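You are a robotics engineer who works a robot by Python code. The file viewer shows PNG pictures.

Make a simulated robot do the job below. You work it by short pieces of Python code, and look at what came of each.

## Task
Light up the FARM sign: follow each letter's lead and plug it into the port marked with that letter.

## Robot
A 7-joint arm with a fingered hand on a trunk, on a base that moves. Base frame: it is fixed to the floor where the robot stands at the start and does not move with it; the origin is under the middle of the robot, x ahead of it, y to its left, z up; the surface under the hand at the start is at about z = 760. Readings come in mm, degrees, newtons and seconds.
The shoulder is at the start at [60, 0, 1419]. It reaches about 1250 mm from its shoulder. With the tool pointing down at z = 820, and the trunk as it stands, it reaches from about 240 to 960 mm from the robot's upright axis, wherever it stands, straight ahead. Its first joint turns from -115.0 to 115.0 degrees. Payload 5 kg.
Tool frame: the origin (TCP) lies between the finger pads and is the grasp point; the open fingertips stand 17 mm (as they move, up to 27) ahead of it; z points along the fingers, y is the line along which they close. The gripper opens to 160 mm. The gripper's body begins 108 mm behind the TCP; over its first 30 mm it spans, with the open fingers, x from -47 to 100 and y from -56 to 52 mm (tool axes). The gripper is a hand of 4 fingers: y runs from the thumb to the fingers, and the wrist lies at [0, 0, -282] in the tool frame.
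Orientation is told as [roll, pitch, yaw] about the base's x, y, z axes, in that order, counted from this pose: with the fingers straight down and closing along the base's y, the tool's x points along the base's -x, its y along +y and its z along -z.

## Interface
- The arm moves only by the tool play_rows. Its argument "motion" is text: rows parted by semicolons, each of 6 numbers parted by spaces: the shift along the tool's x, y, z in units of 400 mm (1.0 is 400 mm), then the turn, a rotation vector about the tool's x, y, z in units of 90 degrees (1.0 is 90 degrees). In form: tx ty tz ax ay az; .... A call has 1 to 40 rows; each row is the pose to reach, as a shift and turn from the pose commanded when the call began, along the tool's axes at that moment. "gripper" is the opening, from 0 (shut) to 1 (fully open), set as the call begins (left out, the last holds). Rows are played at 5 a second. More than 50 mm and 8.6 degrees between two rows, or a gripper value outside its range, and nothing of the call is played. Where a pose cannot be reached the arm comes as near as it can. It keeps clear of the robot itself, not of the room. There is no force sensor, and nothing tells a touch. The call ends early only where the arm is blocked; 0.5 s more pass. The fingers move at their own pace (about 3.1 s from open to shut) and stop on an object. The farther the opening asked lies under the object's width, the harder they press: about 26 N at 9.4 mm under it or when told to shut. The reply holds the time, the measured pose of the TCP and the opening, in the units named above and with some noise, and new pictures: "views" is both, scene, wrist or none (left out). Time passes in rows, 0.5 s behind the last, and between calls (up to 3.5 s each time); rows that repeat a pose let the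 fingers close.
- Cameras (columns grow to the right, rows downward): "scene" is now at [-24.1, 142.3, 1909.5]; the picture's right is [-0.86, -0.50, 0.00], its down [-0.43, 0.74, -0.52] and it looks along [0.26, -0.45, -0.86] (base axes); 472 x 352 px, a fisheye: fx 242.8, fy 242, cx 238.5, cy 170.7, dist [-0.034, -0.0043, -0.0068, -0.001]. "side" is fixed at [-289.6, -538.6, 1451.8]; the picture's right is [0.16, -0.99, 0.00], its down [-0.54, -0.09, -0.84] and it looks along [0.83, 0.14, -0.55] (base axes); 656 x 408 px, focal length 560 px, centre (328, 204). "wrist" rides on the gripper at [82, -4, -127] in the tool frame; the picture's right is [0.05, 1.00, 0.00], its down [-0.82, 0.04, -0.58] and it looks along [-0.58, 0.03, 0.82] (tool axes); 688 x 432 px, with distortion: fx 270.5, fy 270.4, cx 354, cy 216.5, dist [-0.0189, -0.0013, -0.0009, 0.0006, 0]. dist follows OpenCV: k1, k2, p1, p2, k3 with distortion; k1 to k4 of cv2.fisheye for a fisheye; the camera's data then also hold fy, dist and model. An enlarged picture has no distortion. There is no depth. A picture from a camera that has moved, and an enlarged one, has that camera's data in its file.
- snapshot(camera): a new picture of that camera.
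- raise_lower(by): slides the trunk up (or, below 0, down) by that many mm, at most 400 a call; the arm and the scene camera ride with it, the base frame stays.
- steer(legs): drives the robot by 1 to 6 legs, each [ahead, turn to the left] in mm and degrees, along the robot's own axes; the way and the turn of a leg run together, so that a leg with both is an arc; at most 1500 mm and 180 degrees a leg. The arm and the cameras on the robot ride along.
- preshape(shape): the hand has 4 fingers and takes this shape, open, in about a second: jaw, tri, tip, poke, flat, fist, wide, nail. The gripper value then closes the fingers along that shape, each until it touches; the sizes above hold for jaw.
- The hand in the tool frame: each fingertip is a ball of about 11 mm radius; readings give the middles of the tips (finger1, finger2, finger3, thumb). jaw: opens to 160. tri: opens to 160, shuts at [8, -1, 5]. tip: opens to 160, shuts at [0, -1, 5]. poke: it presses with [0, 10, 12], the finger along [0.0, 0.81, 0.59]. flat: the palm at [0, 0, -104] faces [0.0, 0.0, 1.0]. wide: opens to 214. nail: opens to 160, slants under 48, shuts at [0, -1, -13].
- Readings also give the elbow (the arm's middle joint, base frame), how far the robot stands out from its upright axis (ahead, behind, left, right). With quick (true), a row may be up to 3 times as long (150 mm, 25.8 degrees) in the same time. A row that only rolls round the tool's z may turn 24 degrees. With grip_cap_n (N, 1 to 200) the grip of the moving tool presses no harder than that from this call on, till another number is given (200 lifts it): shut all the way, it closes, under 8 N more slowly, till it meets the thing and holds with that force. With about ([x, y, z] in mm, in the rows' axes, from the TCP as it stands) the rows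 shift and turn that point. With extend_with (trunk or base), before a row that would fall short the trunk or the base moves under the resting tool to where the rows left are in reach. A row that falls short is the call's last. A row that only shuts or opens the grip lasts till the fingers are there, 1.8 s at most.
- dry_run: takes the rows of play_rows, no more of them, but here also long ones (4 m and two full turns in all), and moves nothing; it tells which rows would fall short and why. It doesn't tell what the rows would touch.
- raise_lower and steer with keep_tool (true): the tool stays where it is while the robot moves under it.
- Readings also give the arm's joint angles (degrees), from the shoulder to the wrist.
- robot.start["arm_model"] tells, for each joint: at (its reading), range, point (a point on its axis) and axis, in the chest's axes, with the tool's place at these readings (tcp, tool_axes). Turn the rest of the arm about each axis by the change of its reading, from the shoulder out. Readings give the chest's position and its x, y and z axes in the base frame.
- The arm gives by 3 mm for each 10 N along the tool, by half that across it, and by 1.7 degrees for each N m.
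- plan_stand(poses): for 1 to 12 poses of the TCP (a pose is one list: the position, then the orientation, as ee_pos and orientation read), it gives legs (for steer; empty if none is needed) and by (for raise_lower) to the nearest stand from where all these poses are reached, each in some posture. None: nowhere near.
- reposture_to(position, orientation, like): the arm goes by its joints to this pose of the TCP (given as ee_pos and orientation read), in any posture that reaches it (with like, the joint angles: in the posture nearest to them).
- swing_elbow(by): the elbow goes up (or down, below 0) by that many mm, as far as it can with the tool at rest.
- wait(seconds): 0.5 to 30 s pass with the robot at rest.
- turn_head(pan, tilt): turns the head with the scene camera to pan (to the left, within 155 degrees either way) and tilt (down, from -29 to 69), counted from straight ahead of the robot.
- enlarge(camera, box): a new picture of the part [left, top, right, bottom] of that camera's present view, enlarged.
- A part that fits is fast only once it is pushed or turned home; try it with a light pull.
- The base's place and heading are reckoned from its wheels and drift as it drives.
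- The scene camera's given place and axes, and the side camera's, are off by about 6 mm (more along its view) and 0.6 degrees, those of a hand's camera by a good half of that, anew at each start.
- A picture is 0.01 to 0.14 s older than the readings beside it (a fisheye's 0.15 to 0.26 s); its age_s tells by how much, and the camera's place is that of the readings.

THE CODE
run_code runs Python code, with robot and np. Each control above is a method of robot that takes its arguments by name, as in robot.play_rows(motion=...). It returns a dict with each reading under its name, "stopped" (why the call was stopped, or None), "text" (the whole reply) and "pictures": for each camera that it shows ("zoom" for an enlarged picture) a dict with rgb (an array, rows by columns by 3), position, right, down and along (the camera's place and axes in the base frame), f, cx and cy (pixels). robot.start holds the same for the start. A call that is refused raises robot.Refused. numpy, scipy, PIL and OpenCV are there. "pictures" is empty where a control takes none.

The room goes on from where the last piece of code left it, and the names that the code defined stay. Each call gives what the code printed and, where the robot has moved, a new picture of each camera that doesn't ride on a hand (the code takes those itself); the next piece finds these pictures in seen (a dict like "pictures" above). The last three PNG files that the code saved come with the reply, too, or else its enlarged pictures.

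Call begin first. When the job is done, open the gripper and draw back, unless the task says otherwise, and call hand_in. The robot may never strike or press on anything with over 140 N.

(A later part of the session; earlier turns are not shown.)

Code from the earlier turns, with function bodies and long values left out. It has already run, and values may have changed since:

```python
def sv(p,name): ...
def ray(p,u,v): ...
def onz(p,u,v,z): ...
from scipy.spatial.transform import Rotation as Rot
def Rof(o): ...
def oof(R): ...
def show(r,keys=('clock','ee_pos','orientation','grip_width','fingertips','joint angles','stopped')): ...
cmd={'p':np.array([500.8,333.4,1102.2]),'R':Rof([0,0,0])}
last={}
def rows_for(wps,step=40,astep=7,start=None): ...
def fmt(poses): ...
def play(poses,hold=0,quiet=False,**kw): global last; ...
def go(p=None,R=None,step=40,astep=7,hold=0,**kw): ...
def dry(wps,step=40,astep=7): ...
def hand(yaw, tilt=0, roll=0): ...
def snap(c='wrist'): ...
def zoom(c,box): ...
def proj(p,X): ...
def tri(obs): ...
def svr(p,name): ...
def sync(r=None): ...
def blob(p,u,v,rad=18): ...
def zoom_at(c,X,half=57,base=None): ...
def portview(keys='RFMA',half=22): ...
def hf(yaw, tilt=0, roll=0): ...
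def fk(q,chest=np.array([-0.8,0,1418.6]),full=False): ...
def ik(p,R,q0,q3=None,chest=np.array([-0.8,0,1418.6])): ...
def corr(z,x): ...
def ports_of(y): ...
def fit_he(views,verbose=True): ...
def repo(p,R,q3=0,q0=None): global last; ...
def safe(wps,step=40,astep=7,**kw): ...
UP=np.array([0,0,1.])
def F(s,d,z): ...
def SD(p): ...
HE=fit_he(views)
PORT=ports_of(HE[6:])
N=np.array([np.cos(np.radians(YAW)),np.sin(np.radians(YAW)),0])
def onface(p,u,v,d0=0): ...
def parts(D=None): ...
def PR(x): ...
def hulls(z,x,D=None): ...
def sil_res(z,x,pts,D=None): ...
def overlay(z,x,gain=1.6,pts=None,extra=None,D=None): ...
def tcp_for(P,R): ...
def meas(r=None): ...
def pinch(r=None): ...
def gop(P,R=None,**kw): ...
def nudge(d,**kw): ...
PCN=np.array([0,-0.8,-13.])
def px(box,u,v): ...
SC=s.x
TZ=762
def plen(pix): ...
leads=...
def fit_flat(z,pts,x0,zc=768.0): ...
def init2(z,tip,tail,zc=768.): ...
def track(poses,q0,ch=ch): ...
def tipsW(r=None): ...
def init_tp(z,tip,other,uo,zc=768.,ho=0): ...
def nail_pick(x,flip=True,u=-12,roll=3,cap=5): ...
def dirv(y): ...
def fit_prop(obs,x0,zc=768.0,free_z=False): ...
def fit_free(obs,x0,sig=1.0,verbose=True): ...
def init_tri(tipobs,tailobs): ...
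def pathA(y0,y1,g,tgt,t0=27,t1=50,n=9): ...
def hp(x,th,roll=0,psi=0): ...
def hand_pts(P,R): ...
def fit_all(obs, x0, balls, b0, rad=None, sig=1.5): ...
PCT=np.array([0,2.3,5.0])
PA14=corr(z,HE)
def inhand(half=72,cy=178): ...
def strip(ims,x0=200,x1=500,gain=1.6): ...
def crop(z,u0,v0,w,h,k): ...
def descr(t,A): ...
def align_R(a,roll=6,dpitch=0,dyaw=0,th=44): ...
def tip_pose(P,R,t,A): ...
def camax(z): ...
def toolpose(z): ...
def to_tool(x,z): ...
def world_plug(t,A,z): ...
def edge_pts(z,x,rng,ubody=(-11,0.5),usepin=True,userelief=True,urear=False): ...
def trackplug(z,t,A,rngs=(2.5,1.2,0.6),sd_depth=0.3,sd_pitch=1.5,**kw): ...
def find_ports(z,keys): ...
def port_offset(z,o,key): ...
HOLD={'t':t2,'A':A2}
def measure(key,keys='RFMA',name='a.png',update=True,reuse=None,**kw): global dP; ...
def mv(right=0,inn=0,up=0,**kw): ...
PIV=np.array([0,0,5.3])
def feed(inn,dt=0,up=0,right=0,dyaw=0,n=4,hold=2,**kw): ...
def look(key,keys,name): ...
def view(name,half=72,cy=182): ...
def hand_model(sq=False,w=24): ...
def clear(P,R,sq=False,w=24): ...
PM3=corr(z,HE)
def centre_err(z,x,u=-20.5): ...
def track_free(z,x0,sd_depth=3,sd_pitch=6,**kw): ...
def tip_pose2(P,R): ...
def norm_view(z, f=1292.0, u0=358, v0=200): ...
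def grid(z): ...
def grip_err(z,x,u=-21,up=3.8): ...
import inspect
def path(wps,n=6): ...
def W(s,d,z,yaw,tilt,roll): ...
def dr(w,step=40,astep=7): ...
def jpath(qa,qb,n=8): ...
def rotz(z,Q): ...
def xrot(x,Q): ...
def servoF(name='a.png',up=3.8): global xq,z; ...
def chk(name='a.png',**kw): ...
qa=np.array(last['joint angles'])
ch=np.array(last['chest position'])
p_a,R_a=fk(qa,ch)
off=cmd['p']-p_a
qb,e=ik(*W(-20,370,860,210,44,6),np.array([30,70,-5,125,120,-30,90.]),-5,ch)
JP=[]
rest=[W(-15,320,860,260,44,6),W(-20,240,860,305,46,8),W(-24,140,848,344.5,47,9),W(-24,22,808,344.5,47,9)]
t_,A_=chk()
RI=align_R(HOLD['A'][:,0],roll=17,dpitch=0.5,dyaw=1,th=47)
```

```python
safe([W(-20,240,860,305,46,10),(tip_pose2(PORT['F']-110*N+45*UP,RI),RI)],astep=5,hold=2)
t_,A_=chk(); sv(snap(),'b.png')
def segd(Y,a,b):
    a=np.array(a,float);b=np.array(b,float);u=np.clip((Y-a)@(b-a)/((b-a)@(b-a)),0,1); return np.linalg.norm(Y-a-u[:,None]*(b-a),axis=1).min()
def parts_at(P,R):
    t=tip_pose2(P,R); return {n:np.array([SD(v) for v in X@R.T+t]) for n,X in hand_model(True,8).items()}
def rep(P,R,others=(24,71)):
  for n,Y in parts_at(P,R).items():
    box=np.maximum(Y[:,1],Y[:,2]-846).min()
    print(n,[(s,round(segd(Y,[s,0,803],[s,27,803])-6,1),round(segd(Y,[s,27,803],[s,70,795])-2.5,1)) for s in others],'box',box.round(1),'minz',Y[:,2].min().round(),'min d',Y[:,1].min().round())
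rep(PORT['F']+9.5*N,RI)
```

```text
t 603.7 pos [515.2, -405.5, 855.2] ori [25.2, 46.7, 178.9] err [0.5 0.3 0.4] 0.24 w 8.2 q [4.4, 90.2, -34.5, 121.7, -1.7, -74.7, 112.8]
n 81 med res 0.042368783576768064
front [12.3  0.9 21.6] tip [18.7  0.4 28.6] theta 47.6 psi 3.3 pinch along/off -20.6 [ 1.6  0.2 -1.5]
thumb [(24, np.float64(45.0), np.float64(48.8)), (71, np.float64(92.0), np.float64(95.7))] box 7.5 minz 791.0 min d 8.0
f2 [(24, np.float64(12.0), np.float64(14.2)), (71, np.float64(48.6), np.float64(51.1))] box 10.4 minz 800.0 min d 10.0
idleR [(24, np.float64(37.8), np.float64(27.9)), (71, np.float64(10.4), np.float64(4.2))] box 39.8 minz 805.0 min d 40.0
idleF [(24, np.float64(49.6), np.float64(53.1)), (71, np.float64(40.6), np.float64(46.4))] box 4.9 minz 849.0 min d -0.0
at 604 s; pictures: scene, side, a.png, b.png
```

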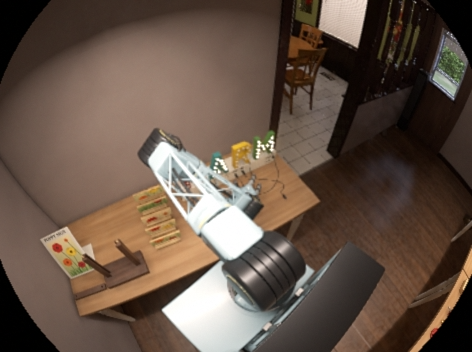

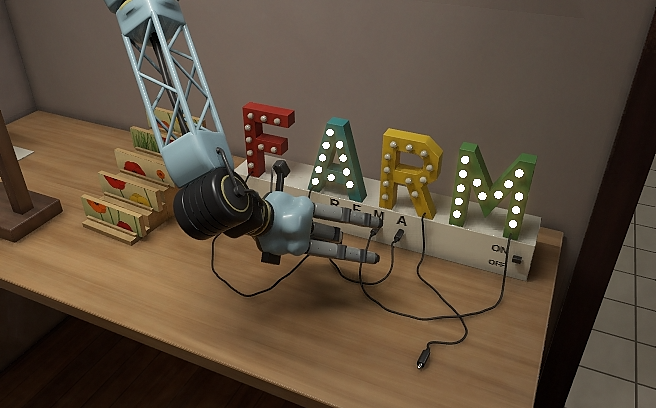

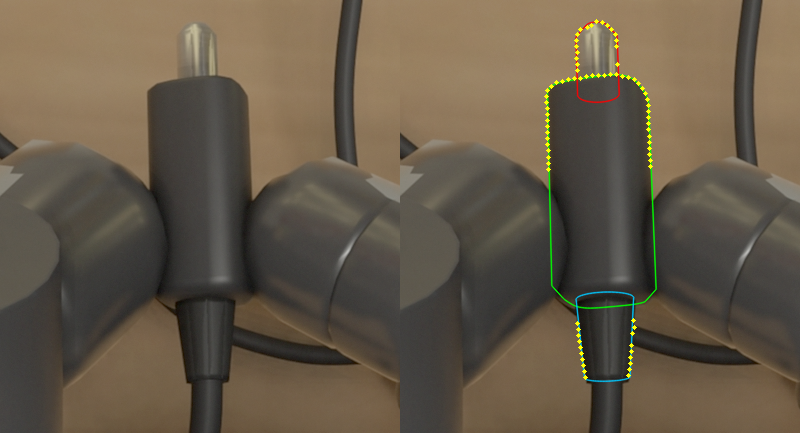

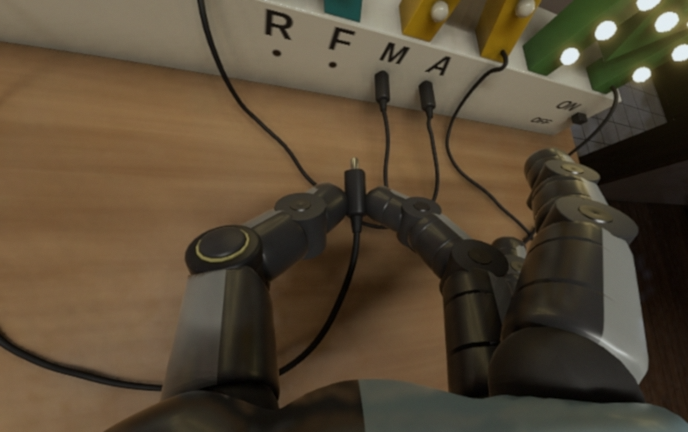

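```python
t=tip_pose2(PORT['F']+9.5*N,RI); P0=t+RI@PIV
R2=Rot.from_euler('z',-2.5,degrees=True).as_matrix()@RI@Rot.from_euler('y',11,degrees=True).as_matrix()
for n,X in hand_model(True,8).items():
    Y=np.array([SD(v) for v in X@R2.T+P0-R2@PIV]); print(n,[(s,float(round(segd(Y,[s,0,803],[s,27,803])-6,1)),float(round(segd(Y,[s,27,803],[s,70,795])-2.5,1))) for s in (24,71)],'box',np.maximum(Y[:,1],Y[:,2]-846).min().round(1))
safe([(tip_pose2(PORT['F']-45*N+15*UP,RI),RI),(tip_pose2(PORT['F']-14*N,RI),RI)],step=15,hold=3)
e=measure('F',keys='RF',sd_pitch=2); sv(snap(),'b.png')
```

```text
thumb [(24, 44.9, 48.8), (71, 91.9, 95.7)] box 6.1
f2 [(24, 11.1, 12.4), (71, 48.1, 50.0)] box 11.1
idleR [(24, 36.9, 22.7), (71, 8.9, 0.7)] box 40.0
idleF [(24, 49.2, 52.7), (71, 43.4, 47.3)] box 11.0
t 605.9 pos [608.1, -431.7, 809.1] ori [25.3, 46.7, 178.7] err [ 0.9 -0.2 -0.7] 0.25 w 8.2 q [5.1, 91.0, -33.6, 108.0, -1.2, -62.1, 112.4]
n 75 med res 0.023114404054654723
front [12.2  0.9 21.5] tip [18.5  0.3 28.6] theta 48.0 psi 3.4 pinch along/off -20.5 [ 1.5  0.2 -1.3]
ports res 0.17 dP [0.7 0.3 0.4] | to port: right -0.3 in 14.3 up -0.8 yaw err -1.1 pitch 0.5
at 606 s; pictures: scene, side, a.png, b.png
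```

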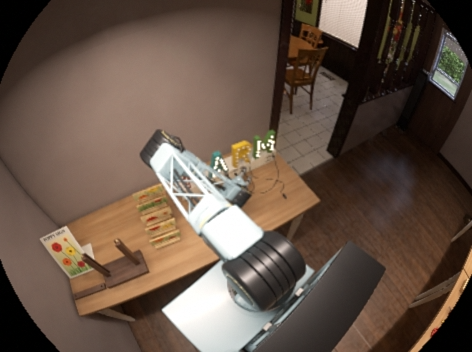

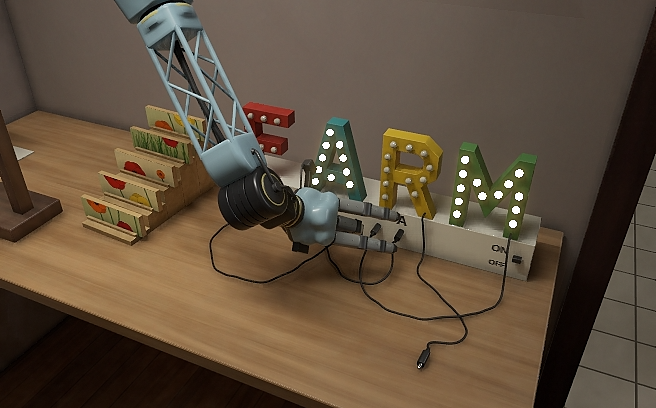

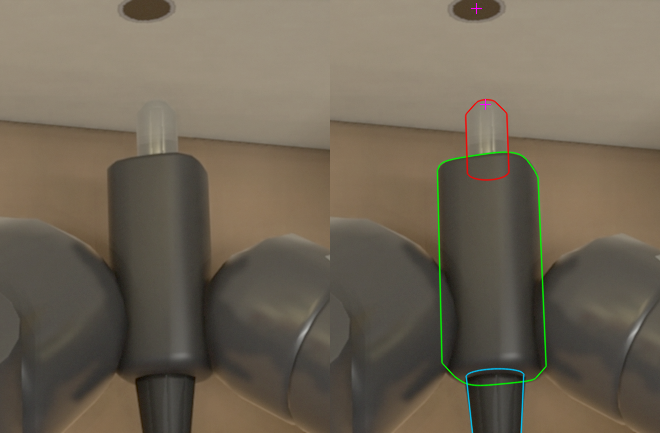

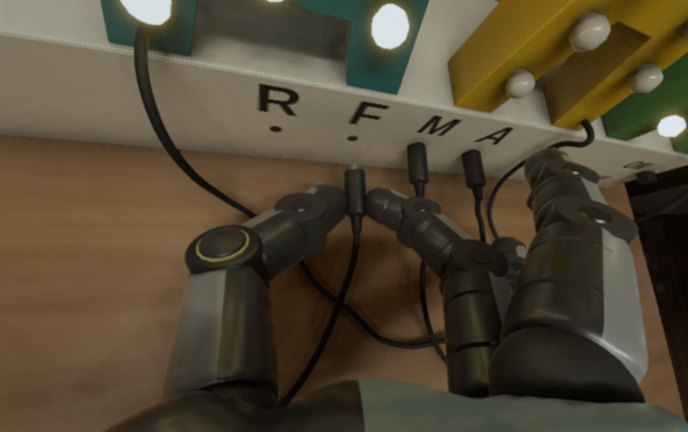

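```python
mv(e[0]+0.2,e[1]-4,e[2]-0.8,step=4,hold=3)
e=measure('F',keys='RF',sd_pitch=2)
mv(e[0]+0.2,e[1]-1,e[2]-0.8,step=2,hold=3)
e=measure('F',keys='RF',sd_pitch=2,name='b.png')
```

```text
t 607.2 pos [616.0, -434.7, 806.9] ori [25.3, 46.7, 178.7] err [-1.1 -0.5 -1.3] 0.25 w 8.2 q [5.3, 90.9, -33.6, 106.8, -1.3, -60.9, 112.2]
n 77 med res 0.033190073070232654
front [12.2  0.9 21.5] tip [18.5  0.3 28.6] theta 48.2 psi 3.4 pinch along/off -20.5 [ 1.5  0.2 -1.3]
ports res 0.17 dP [-0.3 -0.9  0. ] | to port: right -0.1 in 4.7 up 0.7 yaw err -1.1 pitch 0.4
t 608.3 pos [620.1, -435.6, 808.6] ori [25.3, 46.7, 178.7] err [-0.6 -0.3  0.5] 0.25 w 8.2 q [5.3, 90.7, -33.6, 106.5, -1.4, -60.4, 112.2]
n 75 med res 0.058092580920266854
front [12.3  0.9 21.5] tip [18.7  0.3 28.5] theta 47.4 psi 3.4 pinch along/off -20.5 [ 1.6  0.2 -1.4]
ports res 0.5 dP [ 0.1 -0.2 -0.3] | to port: right 0.2 in 1.0 up -0.3 yaw err -0.8 pitch 1.1
at 608 s; pictures: scene, side, a.png, b.png
```

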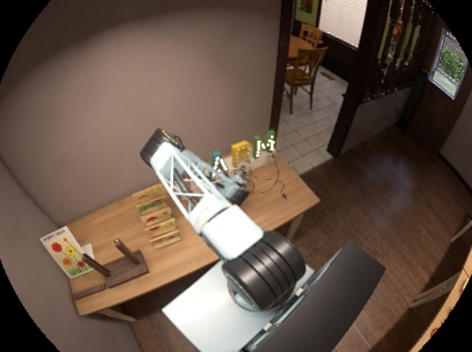

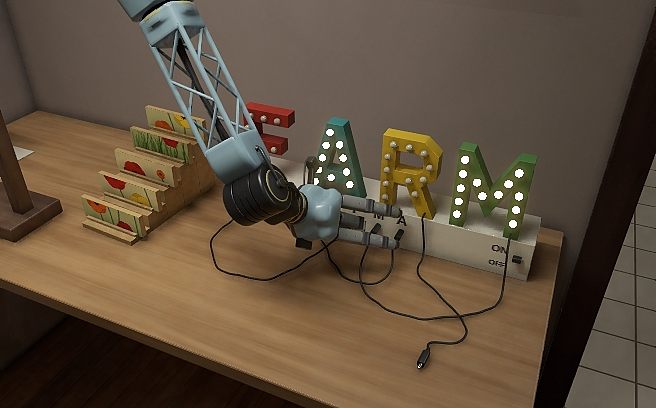

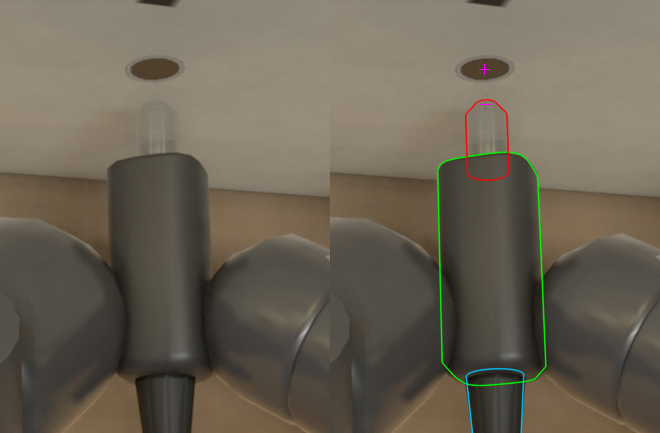

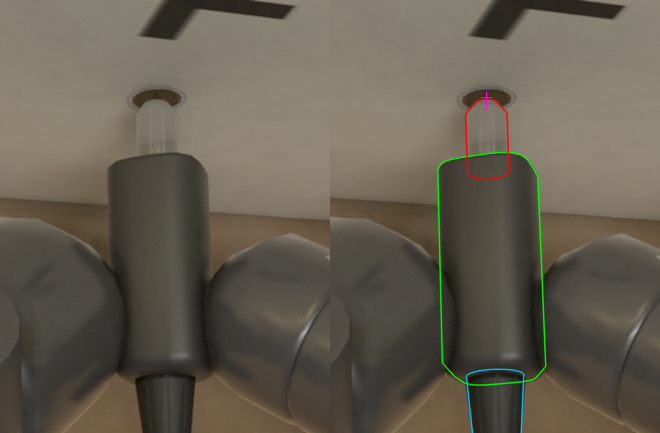

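```python
mv(0.3,0,-0.6,hold=1)
mv(0,3.5,0,step=1.2,hold=3); view('a.png')
```

```text
t 608.9 pos [621.5, -435.1, 806.3] ori [25.3, 46.7, 178.7] err [ 0.9  0.4 -1.2] 0.25 w 8.2 q [5.3, 90.8, -33.5, 106.3, -1.4, -60.4, 112.2]
t 610.1 pos [622.6, -436.3, 808.4] ori [25.3, 46.7, 178.7] err [-1.4  0.2  0.9] 0.25 w 8.1 q [5.4, 90.7, -33.5, 106.1, -1.5, -60.1, 112.1]
at 610 s; pictures: scene, side, 834_zoom.png
```

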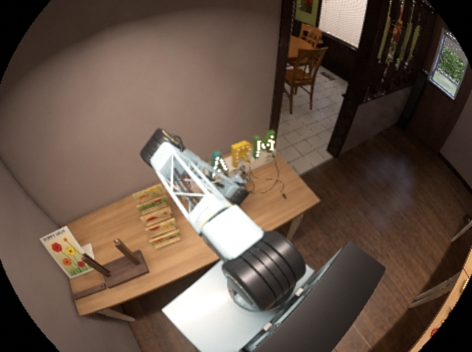

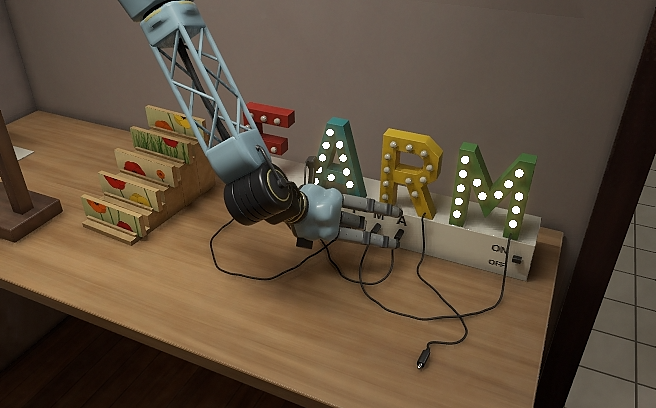

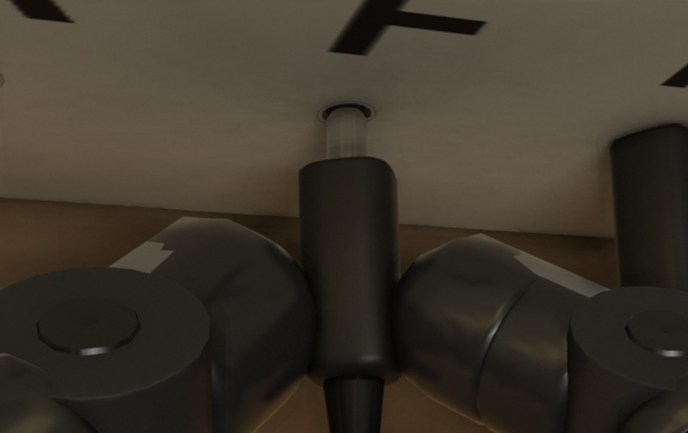

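```python
ims=[view('')]
feed(2.5,dt=4); ims.append(view(''))
feed(2,dt=4,grip_cap_n=10); ims.append(view(''))
sv(np.hstack(ims),'a.png')
```

```text
t 611.4 pos [624.7, -437.3, 807.9] ori [27.1, 50.2, -178.8] err [-1.4 -0.1  0.7] 0.14 w 8.3 q [6.0, 92.4, -33.1, 105.5, 0.8, -64.8, 111.2]
t 612.7 pos [626.7, -437.9, 807.2] ori [29.3, 53.6, -175.9] err [-1.1 -0.2  0.3] 0.17 w 8.1 q [6.2, 94.7, -33.1, 104.3, 3.1, -69.2, 110.9]
at 613 s; pictures: scene, side, a.png
```

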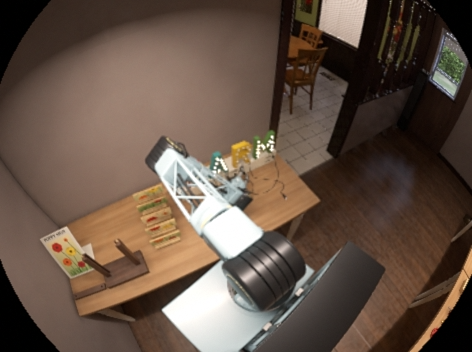

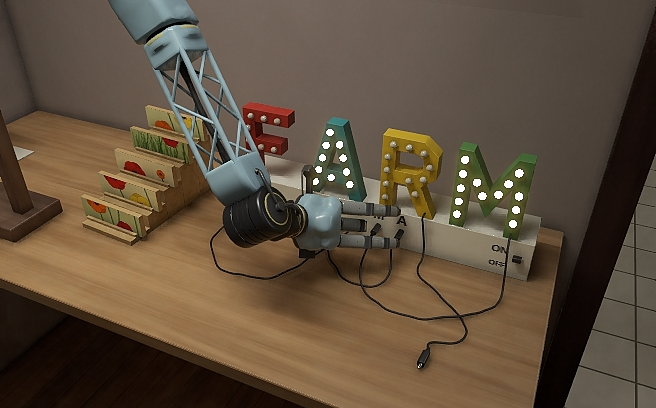

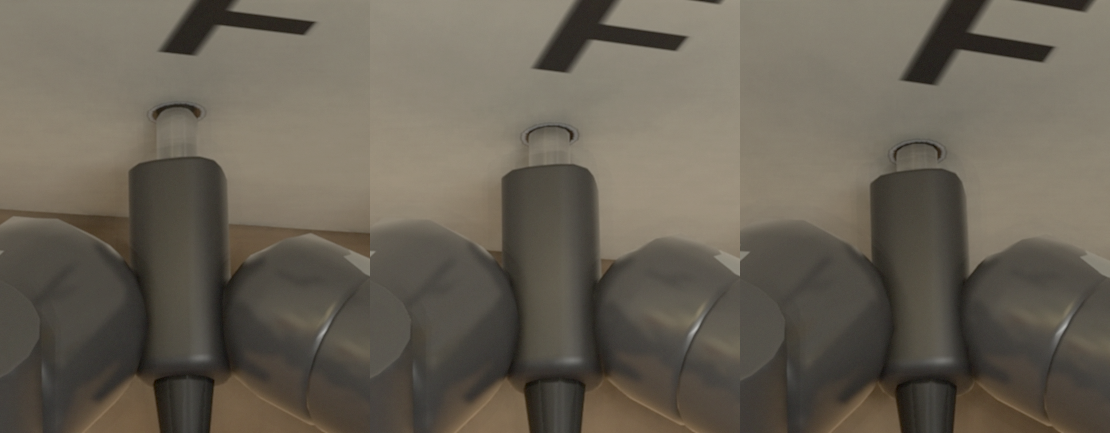

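```python
ims=[]
feed(2.5,dt=2,dyaw=1.5,grip_cap_n=15); ims.append(view(''))
feed(2.5,dt=1,dyaw=1,grip_cap_n=18); ims.append(view(''))
feed(2.5); ims.append(view(''))
sv(np.hstack(ims),'a.png')
```

```text
t 614.0 pos [627.4, -436.5, 807.1] ori [30.9, 55.2, -175.4] err [-2.8  1.8  0.3] 0.22 w 8.2 q [6.3, 95.3, -32.4, 103.9, 5.3, -70.5, 110.3]
t 615.3 pos [629.0, -437.6, 806.0] ori [31.4, 56.0, -175.7] err [-3.6  1.3 -0.7] 0.29 w 8.2 q [6.4, 95.4, -31.8, 103.6, 6.8, -70.8, 109.9]
t 616.7 pos [631.2, -438.5, 805.9] ori [31.5, 56.1, -175.8] err [-3.8  1.  -0.8] 0.26 w 8.2 q [6.4, 95.4, -31.7, 103.3, 7.1, -70.4, 109.8]
at 617 s; pictures: scene, side, a.png
```

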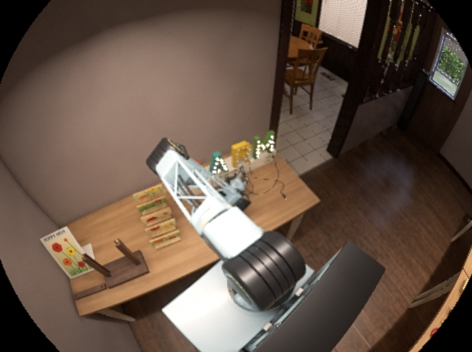

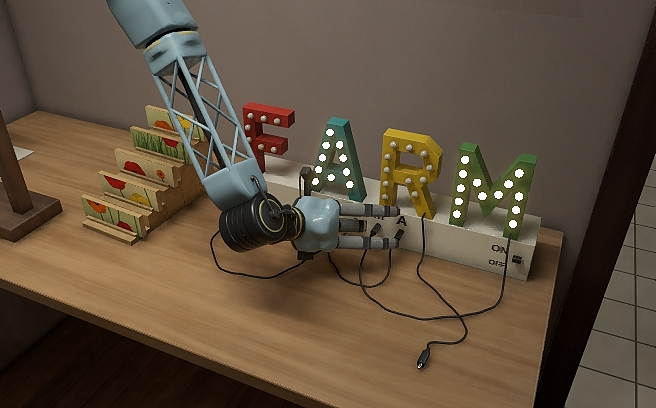

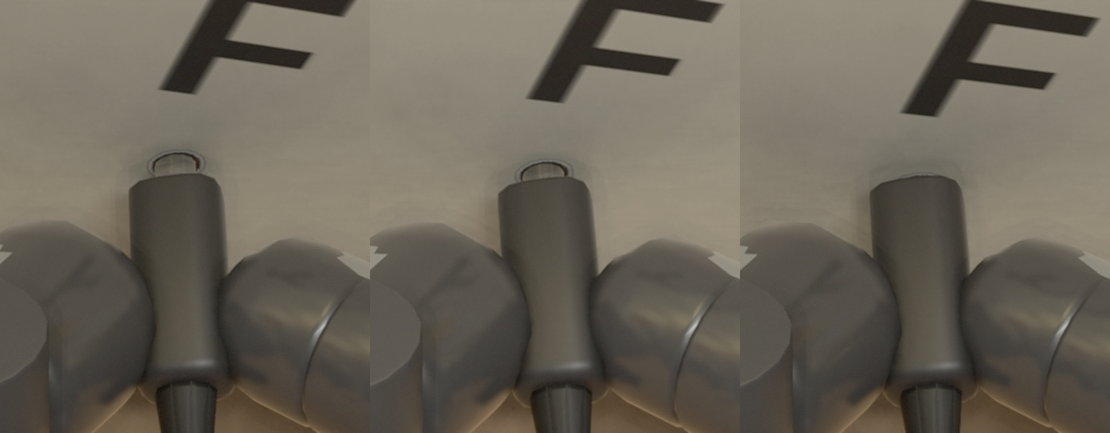

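```python
ims=[]
feed(2.5); ims.append(view(''))
feed(1.2); ims.append(view(''))
sv(np.hstack(ims),'a.png')
```

```text
t 618.0 pos [631.9, -438.8, 807.0] ori [31.5, 56.0, -175.9] err [-5.5  1.4  0.3] 0.4 w 8.2 q [6.4, 95.3, -31.7, 103.2, 7.0, -70.1, 109.7]
t 619.3 pos [632.2, -439.3, 807.2] ori [31.4, 55.9, -175.9] err [-6.4  1.2  0.5] 0.44 w 8.5 q [6.5, 95.2, -31.7, 103.1, 6.9, -70.0, 109.7]
at 619 s; pictures: scene, side, a.png
```

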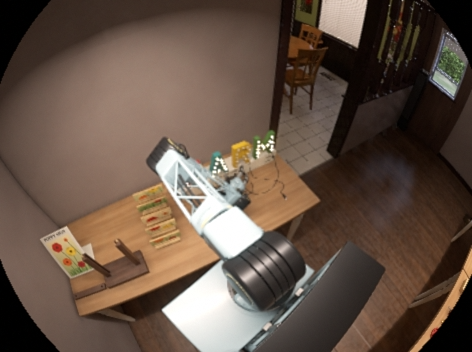

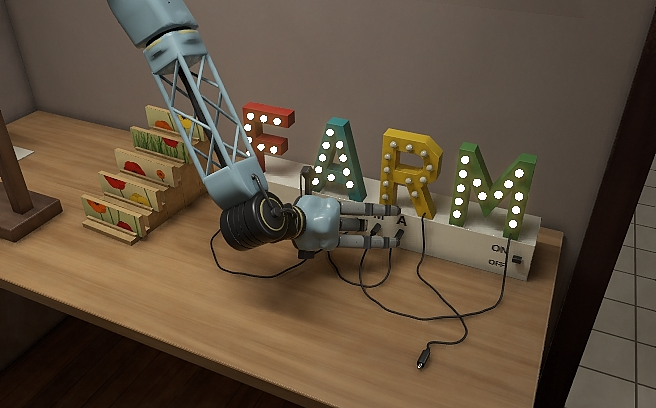

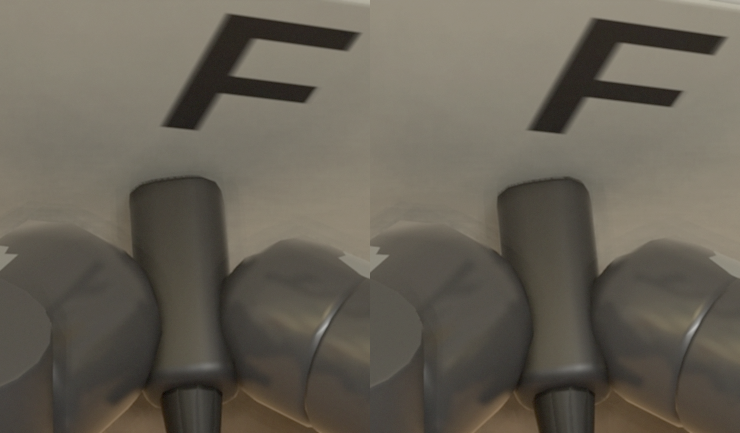

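```python
feed(-5.5,n=3)
go(hold=6,gripper=21/160)
ims=[view('')]
mv(-2,-10,10,step=5); ims.append(view(''))
mv(-4,-15,20,step=10); mv(-8,-60,70)
sv(np.hstack(ims),'a.png')
safe([(F(0,300,990),hf(-15,20,0))],hold=2); sv(snap(),'b.png')
```

```text
t 620.4 pos [631.6, -439.2, 807.5] ori [31.6, 56.2, -175.7] err [-1.7 -0.1  0.8] 0.19 w 8.4 q [6.1, 95.0, -32.2, 103.8, 6.8, -70.6, 110.2]
t 622.6 pos [631.8, -439.7, 806.9] ori [31.6, 56.4, -175.5] err [-1.5 -0.6  0.2] 0.13 w 21.9 q [6.2, 95.0, -32.2, 103.7, 6.6, -70.8, 110.3]
t 623.7 pos [624.5, -434.8, 816.8] ori [31.6, 56.4, -175.5] err [ 0.3 -0.3  0.1] 0.13 w 21.0 q [6.0, 94.1, -32.1, 105.9, 6.3, -72.1, 110.3]
t 625.0 pos [610.8, -426.3, 836.0] ori [31.6, 56.4, -175.5] err [ 0.   0.3 -0.7] 0.13 w 21.0 q [5.1, 93.1, -32.5, 109.2, 6.2, -74.1, 111.0]
t 626.3 pos [556.4, -404.1, 905.5] ori [31.5, 56.3, -175.5] err [ 1.3 -1.3 -1.2] 0.12 w 21.0 q [3.3, 87.8, -34.3, 122.6, 3.7, -81.8, 112.7]
t 628.5 pos [356.2, -392.4, 989.6] ori [0.0, 20.1, 165.2] err [-0.5 -2.3 -0.4] 0.22 w 21.0 q [10.0, 71.2, -55.2, 135.6, -61.2, -66.4, 132.5]
at 628 s; pictures: scene, side, a.png, b.png
```

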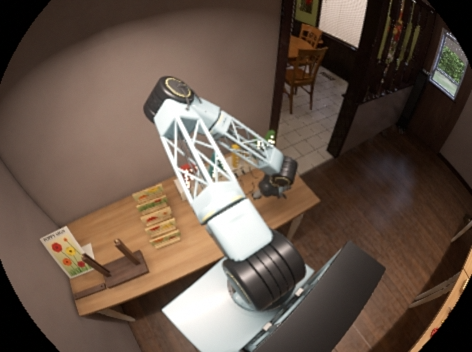

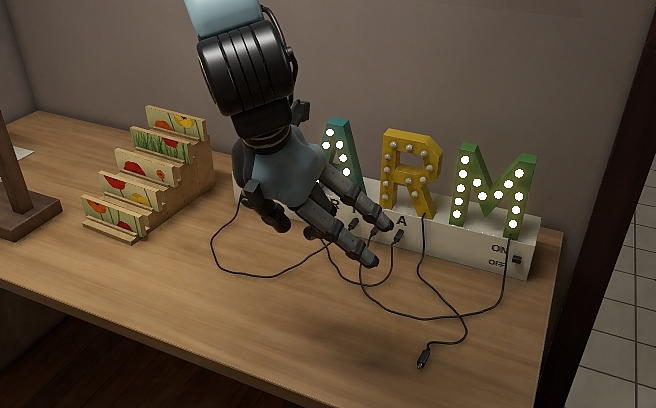

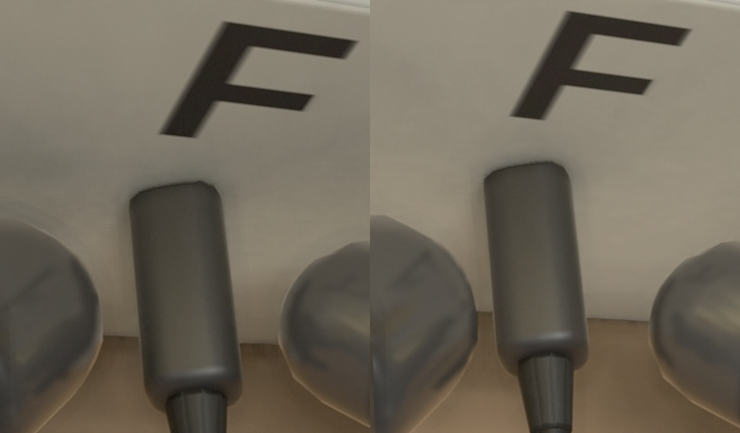

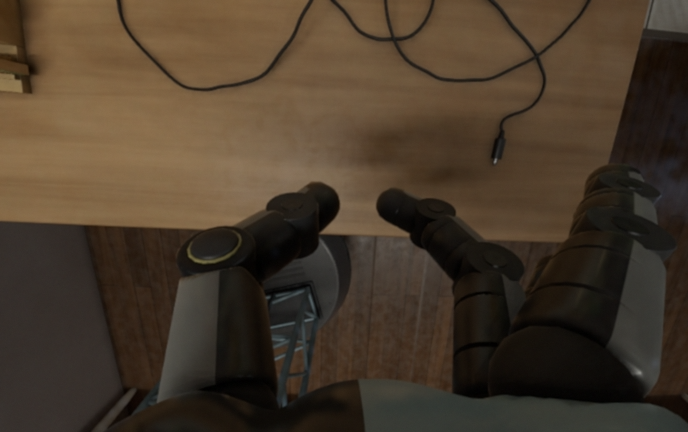

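```python
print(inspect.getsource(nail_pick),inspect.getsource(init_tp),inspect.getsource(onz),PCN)
b=corr(snap(),HE)
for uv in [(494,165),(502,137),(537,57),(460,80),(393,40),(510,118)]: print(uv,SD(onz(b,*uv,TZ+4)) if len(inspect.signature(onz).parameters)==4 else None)
z=zoom('wrist',[440,10,620,180]); sv(overlay(z,None),'a.png')
z=zoom('side',[340,190,540,390]); sv(overlay(z,None),'b.png')
```

```text
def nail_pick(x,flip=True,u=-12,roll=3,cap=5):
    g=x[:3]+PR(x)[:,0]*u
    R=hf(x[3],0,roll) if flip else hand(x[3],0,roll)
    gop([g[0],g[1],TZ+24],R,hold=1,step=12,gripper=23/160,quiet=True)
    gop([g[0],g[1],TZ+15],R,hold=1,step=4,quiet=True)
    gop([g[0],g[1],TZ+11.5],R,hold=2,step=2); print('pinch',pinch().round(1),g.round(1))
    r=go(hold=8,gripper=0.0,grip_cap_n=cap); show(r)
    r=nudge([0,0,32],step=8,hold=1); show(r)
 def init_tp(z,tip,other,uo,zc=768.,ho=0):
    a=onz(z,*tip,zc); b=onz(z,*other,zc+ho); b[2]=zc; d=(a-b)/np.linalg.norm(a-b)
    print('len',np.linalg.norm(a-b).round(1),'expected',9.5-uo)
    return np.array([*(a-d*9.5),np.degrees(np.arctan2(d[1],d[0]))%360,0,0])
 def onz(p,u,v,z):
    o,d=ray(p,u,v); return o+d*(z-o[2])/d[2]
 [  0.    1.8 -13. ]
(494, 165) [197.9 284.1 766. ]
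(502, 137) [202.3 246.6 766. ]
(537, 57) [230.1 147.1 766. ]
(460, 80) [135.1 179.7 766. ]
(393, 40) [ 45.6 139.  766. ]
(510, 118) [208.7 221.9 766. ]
at 628 s; pictures: a.png, b.png
```

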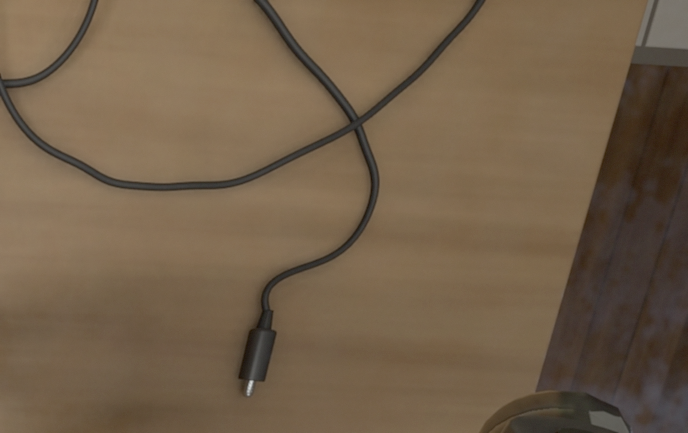

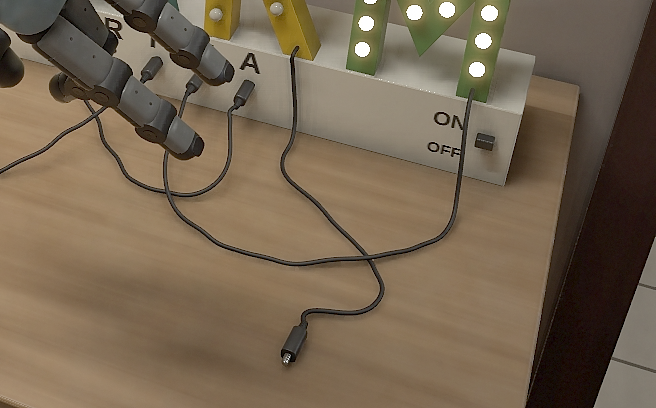

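```python
zs=corr(z,SC)
pp=[(285,170),(295,188),(320,208),(345,235),(369,258),(381,280),(381,298),(365,311),(340,313),(315,311),(304,316),(300,328)]
Q=np.array([onz(zs,*p,TZ+2.5) for p in pp]); print(np.array([SD(q) for q in Q]).round()); L=np.linalg.norm(np.diff(Q,axis=0),axis=1).sum(); print(L, np.linalg.norm(Q[0]-F(116,-8,858)))
r=robot.preshape(shape='nail'); PC=PCN.copy()
ch=np.array(r['chest position'])
for q3 in (-35,-25,-15):
    for P_,R_ in [(F(150,330,940),hf(160,0,3)),(F(197,260,790),hf(160,0,3)),(F(120,431,790),hf(165,0,3))]:
        print(q3,ik(P_,R_,np.array([40,70,q3,120,-70,-20,-90.]),q3,ch))
```

```text
[[130.  62. 764.]
 [146.  82. 764.]
 [174.  99. 764.]
 [203. 124. 764.]
 [228. 143. 764.]
 [243. 164. 764.]
 [248. 184. 764.]
 [239. 203. 764.]
 [222. 213. 764.]
 [203. 220. 764.]
 [196. 228. 764.]
 [197. 242. 764.]]
259.8481069217163 117.64804286502117
-35 (array([  38.9,   62.3,  -35. ,  111.7, -109.4,  -35.1,  -14.8]), np.float64(0.0))
-35 (array([  39.5,   81.9,  -35. ,   89.6, -105.1,  -38.9,   -6.9]), np.float64(0.0))
-35 (array([ 40.9,  80.4, -35. , 113.1, -77.6, -38. , -49.2]), np.float64(0.0))
-25 (array([  46.9,   58.3,  -25. ,  111.7, -120.6,  -27.4,   -7.8]), np.float64(0.0))
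-25 (array([  46.6,   77.9,  -25. ,   89.6, -117.8,  -30.8,   -1.4]), np.float64(0.0))
-25 (array([ 50.4,  75.1, -25. , 113.1, -81.1, -26.6, -53.2]), np.float64(0.0))
-15 (array([  55. ,   55.8,  -15. ,  111.7, -136.2,  -21.2,    4.1]), np.float64(0.0))
-15 (array([  53.9,   75.2,  -15. ,   89.6, -135. ,  -24.2,    9.2]), np.float64(0.0))
-15 (array([ 60. ,  71.7, -15. , 113.1, -83.7, -16.2, -57. ]), np.float64(0.0))
at 629 s; pictures: scene, side
```

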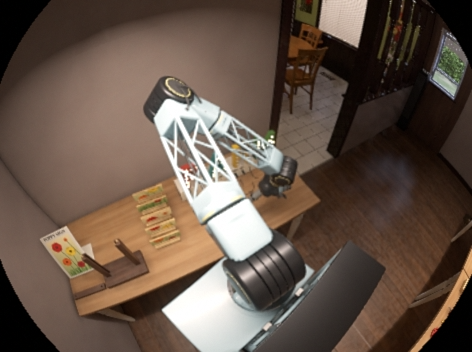

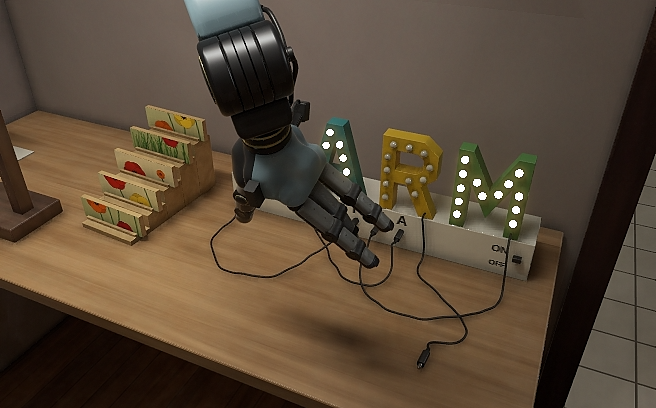

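```python
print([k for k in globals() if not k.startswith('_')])
safe([(F(100,290,1000),hf(-15,55,0))],hold=3,gripper=1.0)
b=corr(snap(),HE)
zw=corr(zoom_at('wrist',[F(116,-8,858),F(250,180,762),F(100,60,762)],half=30,base=b),HE)
sv(overlay(zw,None),'a.png'); sv(overlay(b,None),'b.png')
```

```text
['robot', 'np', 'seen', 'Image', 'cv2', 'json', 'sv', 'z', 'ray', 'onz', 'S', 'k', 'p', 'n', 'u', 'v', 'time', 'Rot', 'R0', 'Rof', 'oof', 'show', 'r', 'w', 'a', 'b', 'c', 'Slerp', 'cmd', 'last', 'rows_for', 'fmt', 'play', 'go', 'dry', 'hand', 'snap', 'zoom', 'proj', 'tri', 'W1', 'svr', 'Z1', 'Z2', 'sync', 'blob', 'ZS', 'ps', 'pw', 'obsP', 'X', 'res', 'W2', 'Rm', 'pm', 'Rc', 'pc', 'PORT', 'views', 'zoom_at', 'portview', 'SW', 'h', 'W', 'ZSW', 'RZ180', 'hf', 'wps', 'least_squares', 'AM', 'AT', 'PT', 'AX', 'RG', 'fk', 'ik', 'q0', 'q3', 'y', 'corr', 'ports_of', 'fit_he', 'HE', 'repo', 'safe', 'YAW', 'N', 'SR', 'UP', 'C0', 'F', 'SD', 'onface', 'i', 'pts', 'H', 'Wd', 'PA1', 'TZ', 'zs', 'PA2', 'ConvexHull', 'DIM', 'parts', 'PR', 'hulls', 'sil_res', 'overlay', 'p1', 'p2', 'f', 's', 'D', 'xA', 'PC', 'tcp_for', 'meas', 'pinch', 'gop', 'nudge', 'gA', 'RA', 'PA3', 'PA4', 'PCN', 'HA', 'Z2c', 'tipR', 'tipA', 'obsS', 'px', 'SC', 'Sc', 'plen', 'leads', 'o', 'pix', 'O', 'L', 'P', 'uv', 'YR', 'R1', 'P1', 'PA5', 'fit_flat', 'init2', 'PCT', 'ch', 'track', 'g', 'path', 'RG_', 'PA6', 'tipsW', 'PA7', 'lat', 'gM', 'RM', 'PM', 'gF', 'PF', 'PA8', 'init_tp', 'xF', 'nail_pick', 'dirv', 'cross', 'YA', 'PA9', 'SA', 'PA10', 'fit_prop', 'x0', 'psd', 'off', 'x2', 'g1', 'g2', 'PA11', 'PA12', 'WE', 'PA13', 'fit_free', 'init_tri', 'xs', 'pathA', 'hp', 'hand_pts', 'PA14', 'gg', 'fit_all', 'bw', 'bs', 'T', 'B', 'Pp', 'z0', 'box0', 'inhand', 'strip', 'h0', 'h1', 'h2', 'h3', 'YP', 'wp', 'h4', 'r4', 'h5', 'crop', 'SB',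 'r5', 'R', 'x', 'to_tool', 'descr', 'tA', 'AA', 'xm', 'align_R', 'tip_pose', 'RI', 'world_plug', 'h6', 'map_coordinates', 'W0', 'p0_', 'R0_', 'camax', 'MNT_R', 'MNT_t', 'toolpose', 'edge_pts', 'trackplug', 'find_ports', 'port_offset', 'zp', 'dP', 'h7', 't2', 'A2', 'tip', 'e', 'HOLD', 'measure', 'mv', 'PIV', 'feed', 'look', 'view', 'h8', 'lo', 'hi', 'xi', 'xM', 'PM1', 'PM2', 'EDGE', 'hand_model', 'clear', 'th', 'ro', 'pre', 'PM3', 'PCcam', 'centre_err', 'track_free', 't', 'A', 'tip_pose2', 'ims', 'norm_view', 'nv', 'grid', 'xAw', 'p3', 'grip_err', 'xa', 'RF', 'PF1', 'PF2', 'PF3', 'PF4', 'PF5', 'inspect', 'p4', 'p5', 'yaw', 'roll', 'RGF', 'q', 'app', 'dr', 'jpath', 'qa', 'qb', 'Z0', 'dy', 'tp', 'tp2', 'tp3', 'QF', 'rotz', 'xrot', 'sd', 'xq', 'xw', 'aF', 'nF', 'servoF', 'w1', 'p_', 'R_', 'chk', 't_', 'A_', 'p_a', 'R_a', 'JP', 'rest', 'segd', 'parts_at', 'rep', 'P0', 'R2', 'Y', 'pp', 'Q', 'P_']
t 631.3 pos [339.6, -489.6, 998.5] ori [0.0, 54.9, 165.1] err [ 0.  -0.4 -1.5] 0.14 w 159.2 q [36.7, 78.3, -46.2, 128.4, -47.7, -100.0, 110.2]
at 631 s; pictures: scene, side, a.png, b.png
```

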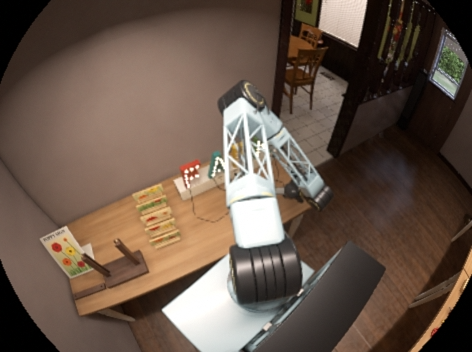

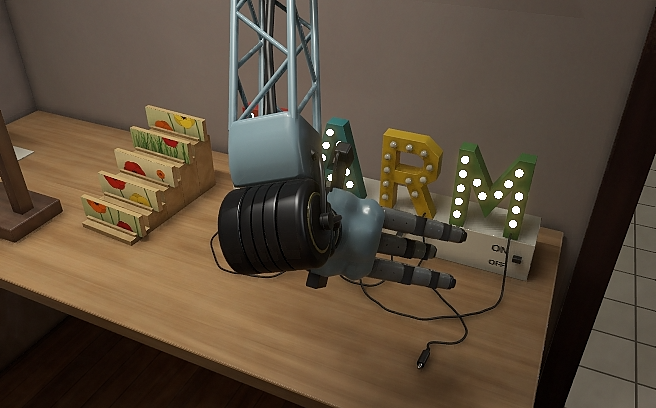

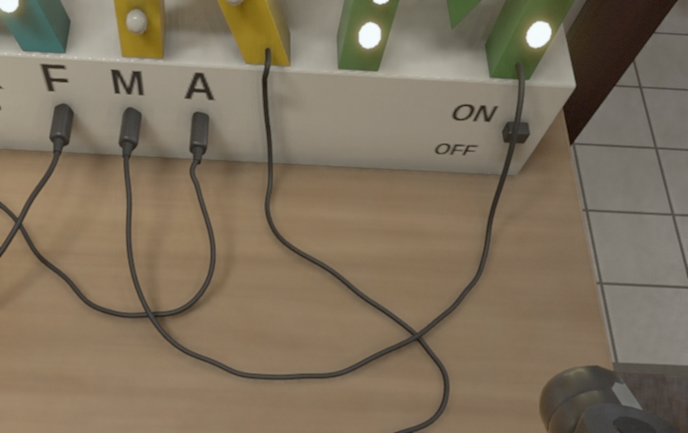

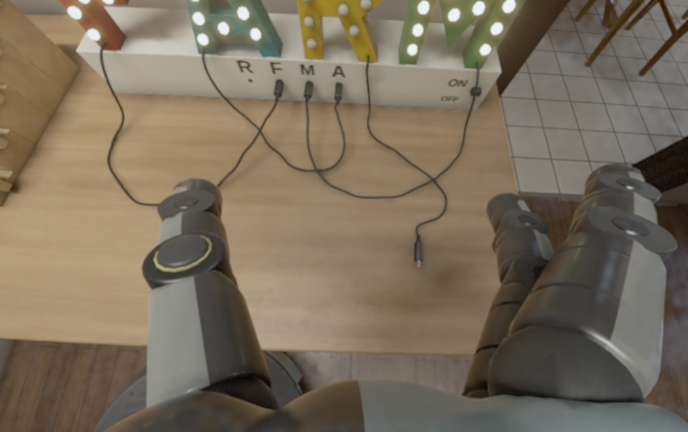

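```python
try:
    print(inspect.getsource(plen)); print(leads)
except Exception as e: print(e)
# triangulate raised part by matching curves
cw=np.array([(268,50),(265,85),(269,130),(269,180),(268,215),(280,240),(305,257),(335,275),(365,298),(416,336),(445,380),(444,405),(425,424)],float)
cs=np.array([(296,48),(292,65),(294,100),(294,135),(284,162),(286,177),(297,190),(320,208),(345,235),(369,258),(381,280),(381,298),(365,311),(340,313)],float)
def dens(c,n=30): return np.vstack([np.linspace(a,b,n) for a,b in zip(c[:-1],c[1:])])
D_=dens(cs)
for p_ in cw:
    best=min(((sum(tri([(zw,*p_),(zs,*q_)])[1]),i) for i,q_ in list(enumerate(D_))[::3]))
    X_=tri([(zw,*p_),(zs,*D_[best[1]])])[0]; print(p_,SD(X_),round(best[0],1),SD(onz(zw,*p_,TZ+2.5)))
print(SD(tri([(zw,268,50),(zs,296,48)])[0]))
```

```text
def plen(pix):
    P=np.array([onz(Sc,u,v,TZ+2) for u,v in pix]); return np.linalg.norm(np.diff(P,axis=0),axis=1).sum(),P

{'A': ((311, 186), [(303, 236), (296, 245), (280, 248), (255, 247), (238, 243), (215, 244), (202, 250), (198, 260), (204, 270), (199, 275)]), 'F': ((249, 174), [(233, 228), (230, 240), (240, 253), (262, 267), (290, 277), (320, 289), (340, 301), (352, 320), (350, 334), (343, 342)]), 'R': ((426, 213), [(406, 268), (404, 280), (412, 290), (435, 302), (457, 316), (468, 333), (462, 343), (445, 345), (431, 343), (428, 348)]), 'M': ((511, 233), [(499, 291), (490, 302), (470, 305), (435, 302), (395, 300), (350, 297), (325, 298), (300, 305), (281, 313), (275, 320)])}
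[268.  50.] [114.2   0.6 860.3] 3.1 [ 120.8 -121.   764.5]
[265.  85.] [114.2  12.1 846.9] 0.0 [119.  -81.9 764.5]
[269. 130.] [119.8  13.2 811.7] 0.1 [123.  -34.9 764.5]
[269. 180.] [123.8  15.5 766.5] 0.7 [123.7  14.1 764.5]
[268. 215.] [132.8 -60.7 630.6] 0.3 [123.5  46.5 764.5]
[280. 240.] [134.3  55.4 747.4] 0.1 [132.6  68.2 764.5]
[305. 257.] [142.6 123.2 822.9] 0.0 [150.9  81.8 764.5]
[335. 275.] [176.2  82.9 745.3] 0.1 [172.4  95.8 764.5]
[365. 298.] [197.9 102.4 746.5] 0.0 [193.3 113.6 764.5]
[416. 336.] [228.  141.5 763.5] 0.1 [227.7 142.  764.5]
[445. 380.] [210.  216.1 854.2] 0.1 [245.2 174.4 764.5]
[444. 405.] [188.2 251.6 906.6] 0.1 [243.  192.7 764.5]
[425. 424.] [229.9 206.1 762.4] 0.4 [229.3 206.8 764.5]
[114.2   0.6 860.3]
at 631 s; pictures: none, as the robot has not moved
```

```python
for uv in [(513,150),(505,100),(520,200)]: print(SD(onz(b,*uv,TZ)))
for uv in [(578,150),(592,240),(606,340)]: print(SD(onz(zw,*uv,TZ)))
PC=PCT.copy()
for cz in (1406,1300,1200):
    ch_=np.array([0,0,cz])
    for (yaw,tilt,z_) in [(230,0,780),(230,15,755),(230,-15,745),(230,-40,725),(254,-40,725),(254,0,750)]:
        print(cz,yaw,tilt,[ (lambda r:(r[0].round().astype(int).tolist(),float(r[1])))(ik(*W(390,220,z_,yaw,tilt,5),np.array([60,90,q3,90,-90,-30,-90.]),q3,ch_)) for q3 in (-25,)])
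PC=PCN.copy()
```

```text
[370.7  76.1 762. ]
[375.  -32.6 762. ]
[365.7 169.2 762. ]
[370.5 -33.6 762. ]
[367.4  52.5 762. ]
[363.3 136.8 762. ]
1406 230 0 [([61, 92, -25, 45, -150, -52, -41], 0.0)]
1406 230 15 [([54, 92, -26, 52, -164, -38, -27], 0.1)]
1406 230 -15 [([72, 109, -25, 10, -144, -75, -40], 8.7)]
1406 230 -40 [([78, 111, -25, 10, -127, -87, -48], 86.1)]
1406 254 -40 [([74, 110, -25, 10, -139, -92, -64], 119.9)]
1406 254 0 [([60, 95, -25, 43, -151, -49, -63], 0.0)]
1300 230 0 [([59, 81, -25, 56, -151, -52, -44], 0.0)]
1300 230 15 [([52, 81, -26, 63, -164, -38, -30], 0.1)]
1300 230 -15 [([66, 91, -25, 38, -142, -70, -48], 0.0)]
1300 230 -40 [([78, 106, -25, 10, -128, -94, -45], 49.9)]
1300 254 -40 [([74, 105, -25, 10, -139, -99, -62], 85.3)]
1300 254 0 [([58, 83, -25, 56, -151, -49, -66], 0.0)]
1200 230 0 [([58, 72, -25, 62, -154, -56, -44], 0.0)]
1200 230 15 [([51, 72, -28, 70, -164, -41, -32], 0.3)]
1200 230 -15 [([65, 80, -25, 48, -143, -71, -49], 0.0)]
1200 230 -40 [([78, 100, -25, 10, -128, -100, -43], 23.4)]
1200 254 -40 [([74, 100, -25, 10, -139, -106, -61], 59.9)]
1200 254 0 [([57, 73, -25, 63, -154, -52, -67], 0.0)]
at 631 s; pictures: none, as the robot has not moved
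```

```python
for n in ['xM','xA','xa','xAw','xm','xi','x2']:
    v=np.array(globals()[n],float)
    if v.shape==(6,): print(n,SD(v[:3]),v[3:].round(1),'rear',SD(v[:3]-27*PR(v)[:,0]))
for k,(o_,pix_) in leads.items():
    L_,P_=plen(pix_); print(k,round(L_),SD(P_[0]),SD(P_[-1]))
sv(np.hstack([overlay(PM3,None),overlay(PA14,None)]),'a.png')
```

```text
xM [ 59.7 423.3 701. ] [158.4 -75.3  33. ] rear [ 60.4 416.4 727.1]
xA [-124.7  432.   743.8] [164.2 -26.1  33.7] rear [-124.5  407.7  755.7]
xa [-125.7  431.1  740.7] [164.1 -26.8  27.2] rear [-125.5  407.   752.9]
xAw [-124.7  432.   743.8] [164.2 -26.1  33.7] rear [-124.5  407.7  755.7]
xm [ 51.1 324.  855.2] [82.  -5.5 44.6] rear [ 77.7 320.5 857.7]
xi [ 71.1  -0.  803.2] [-15.5   0.   10. ] rear [ 71.1  27.  803.2]
x2 [-124.4  431.9  743.8] [164.2 -26.1  33.7] rear [-124.3  407.6  755.7]
A 314 [-122.3   47.   764. ] [-244.4  239.5  764. ]
F 437 [-269.    83.5  764. ] [ 67.8 280.2 764. ]
R 293 [103.2  56.6 764. ] [197.6 234.6 764. ]
M 437 [277.1  48.2 764. ] [-57.3 282.8 764. ]
at 631 s; pictures: a.png
```

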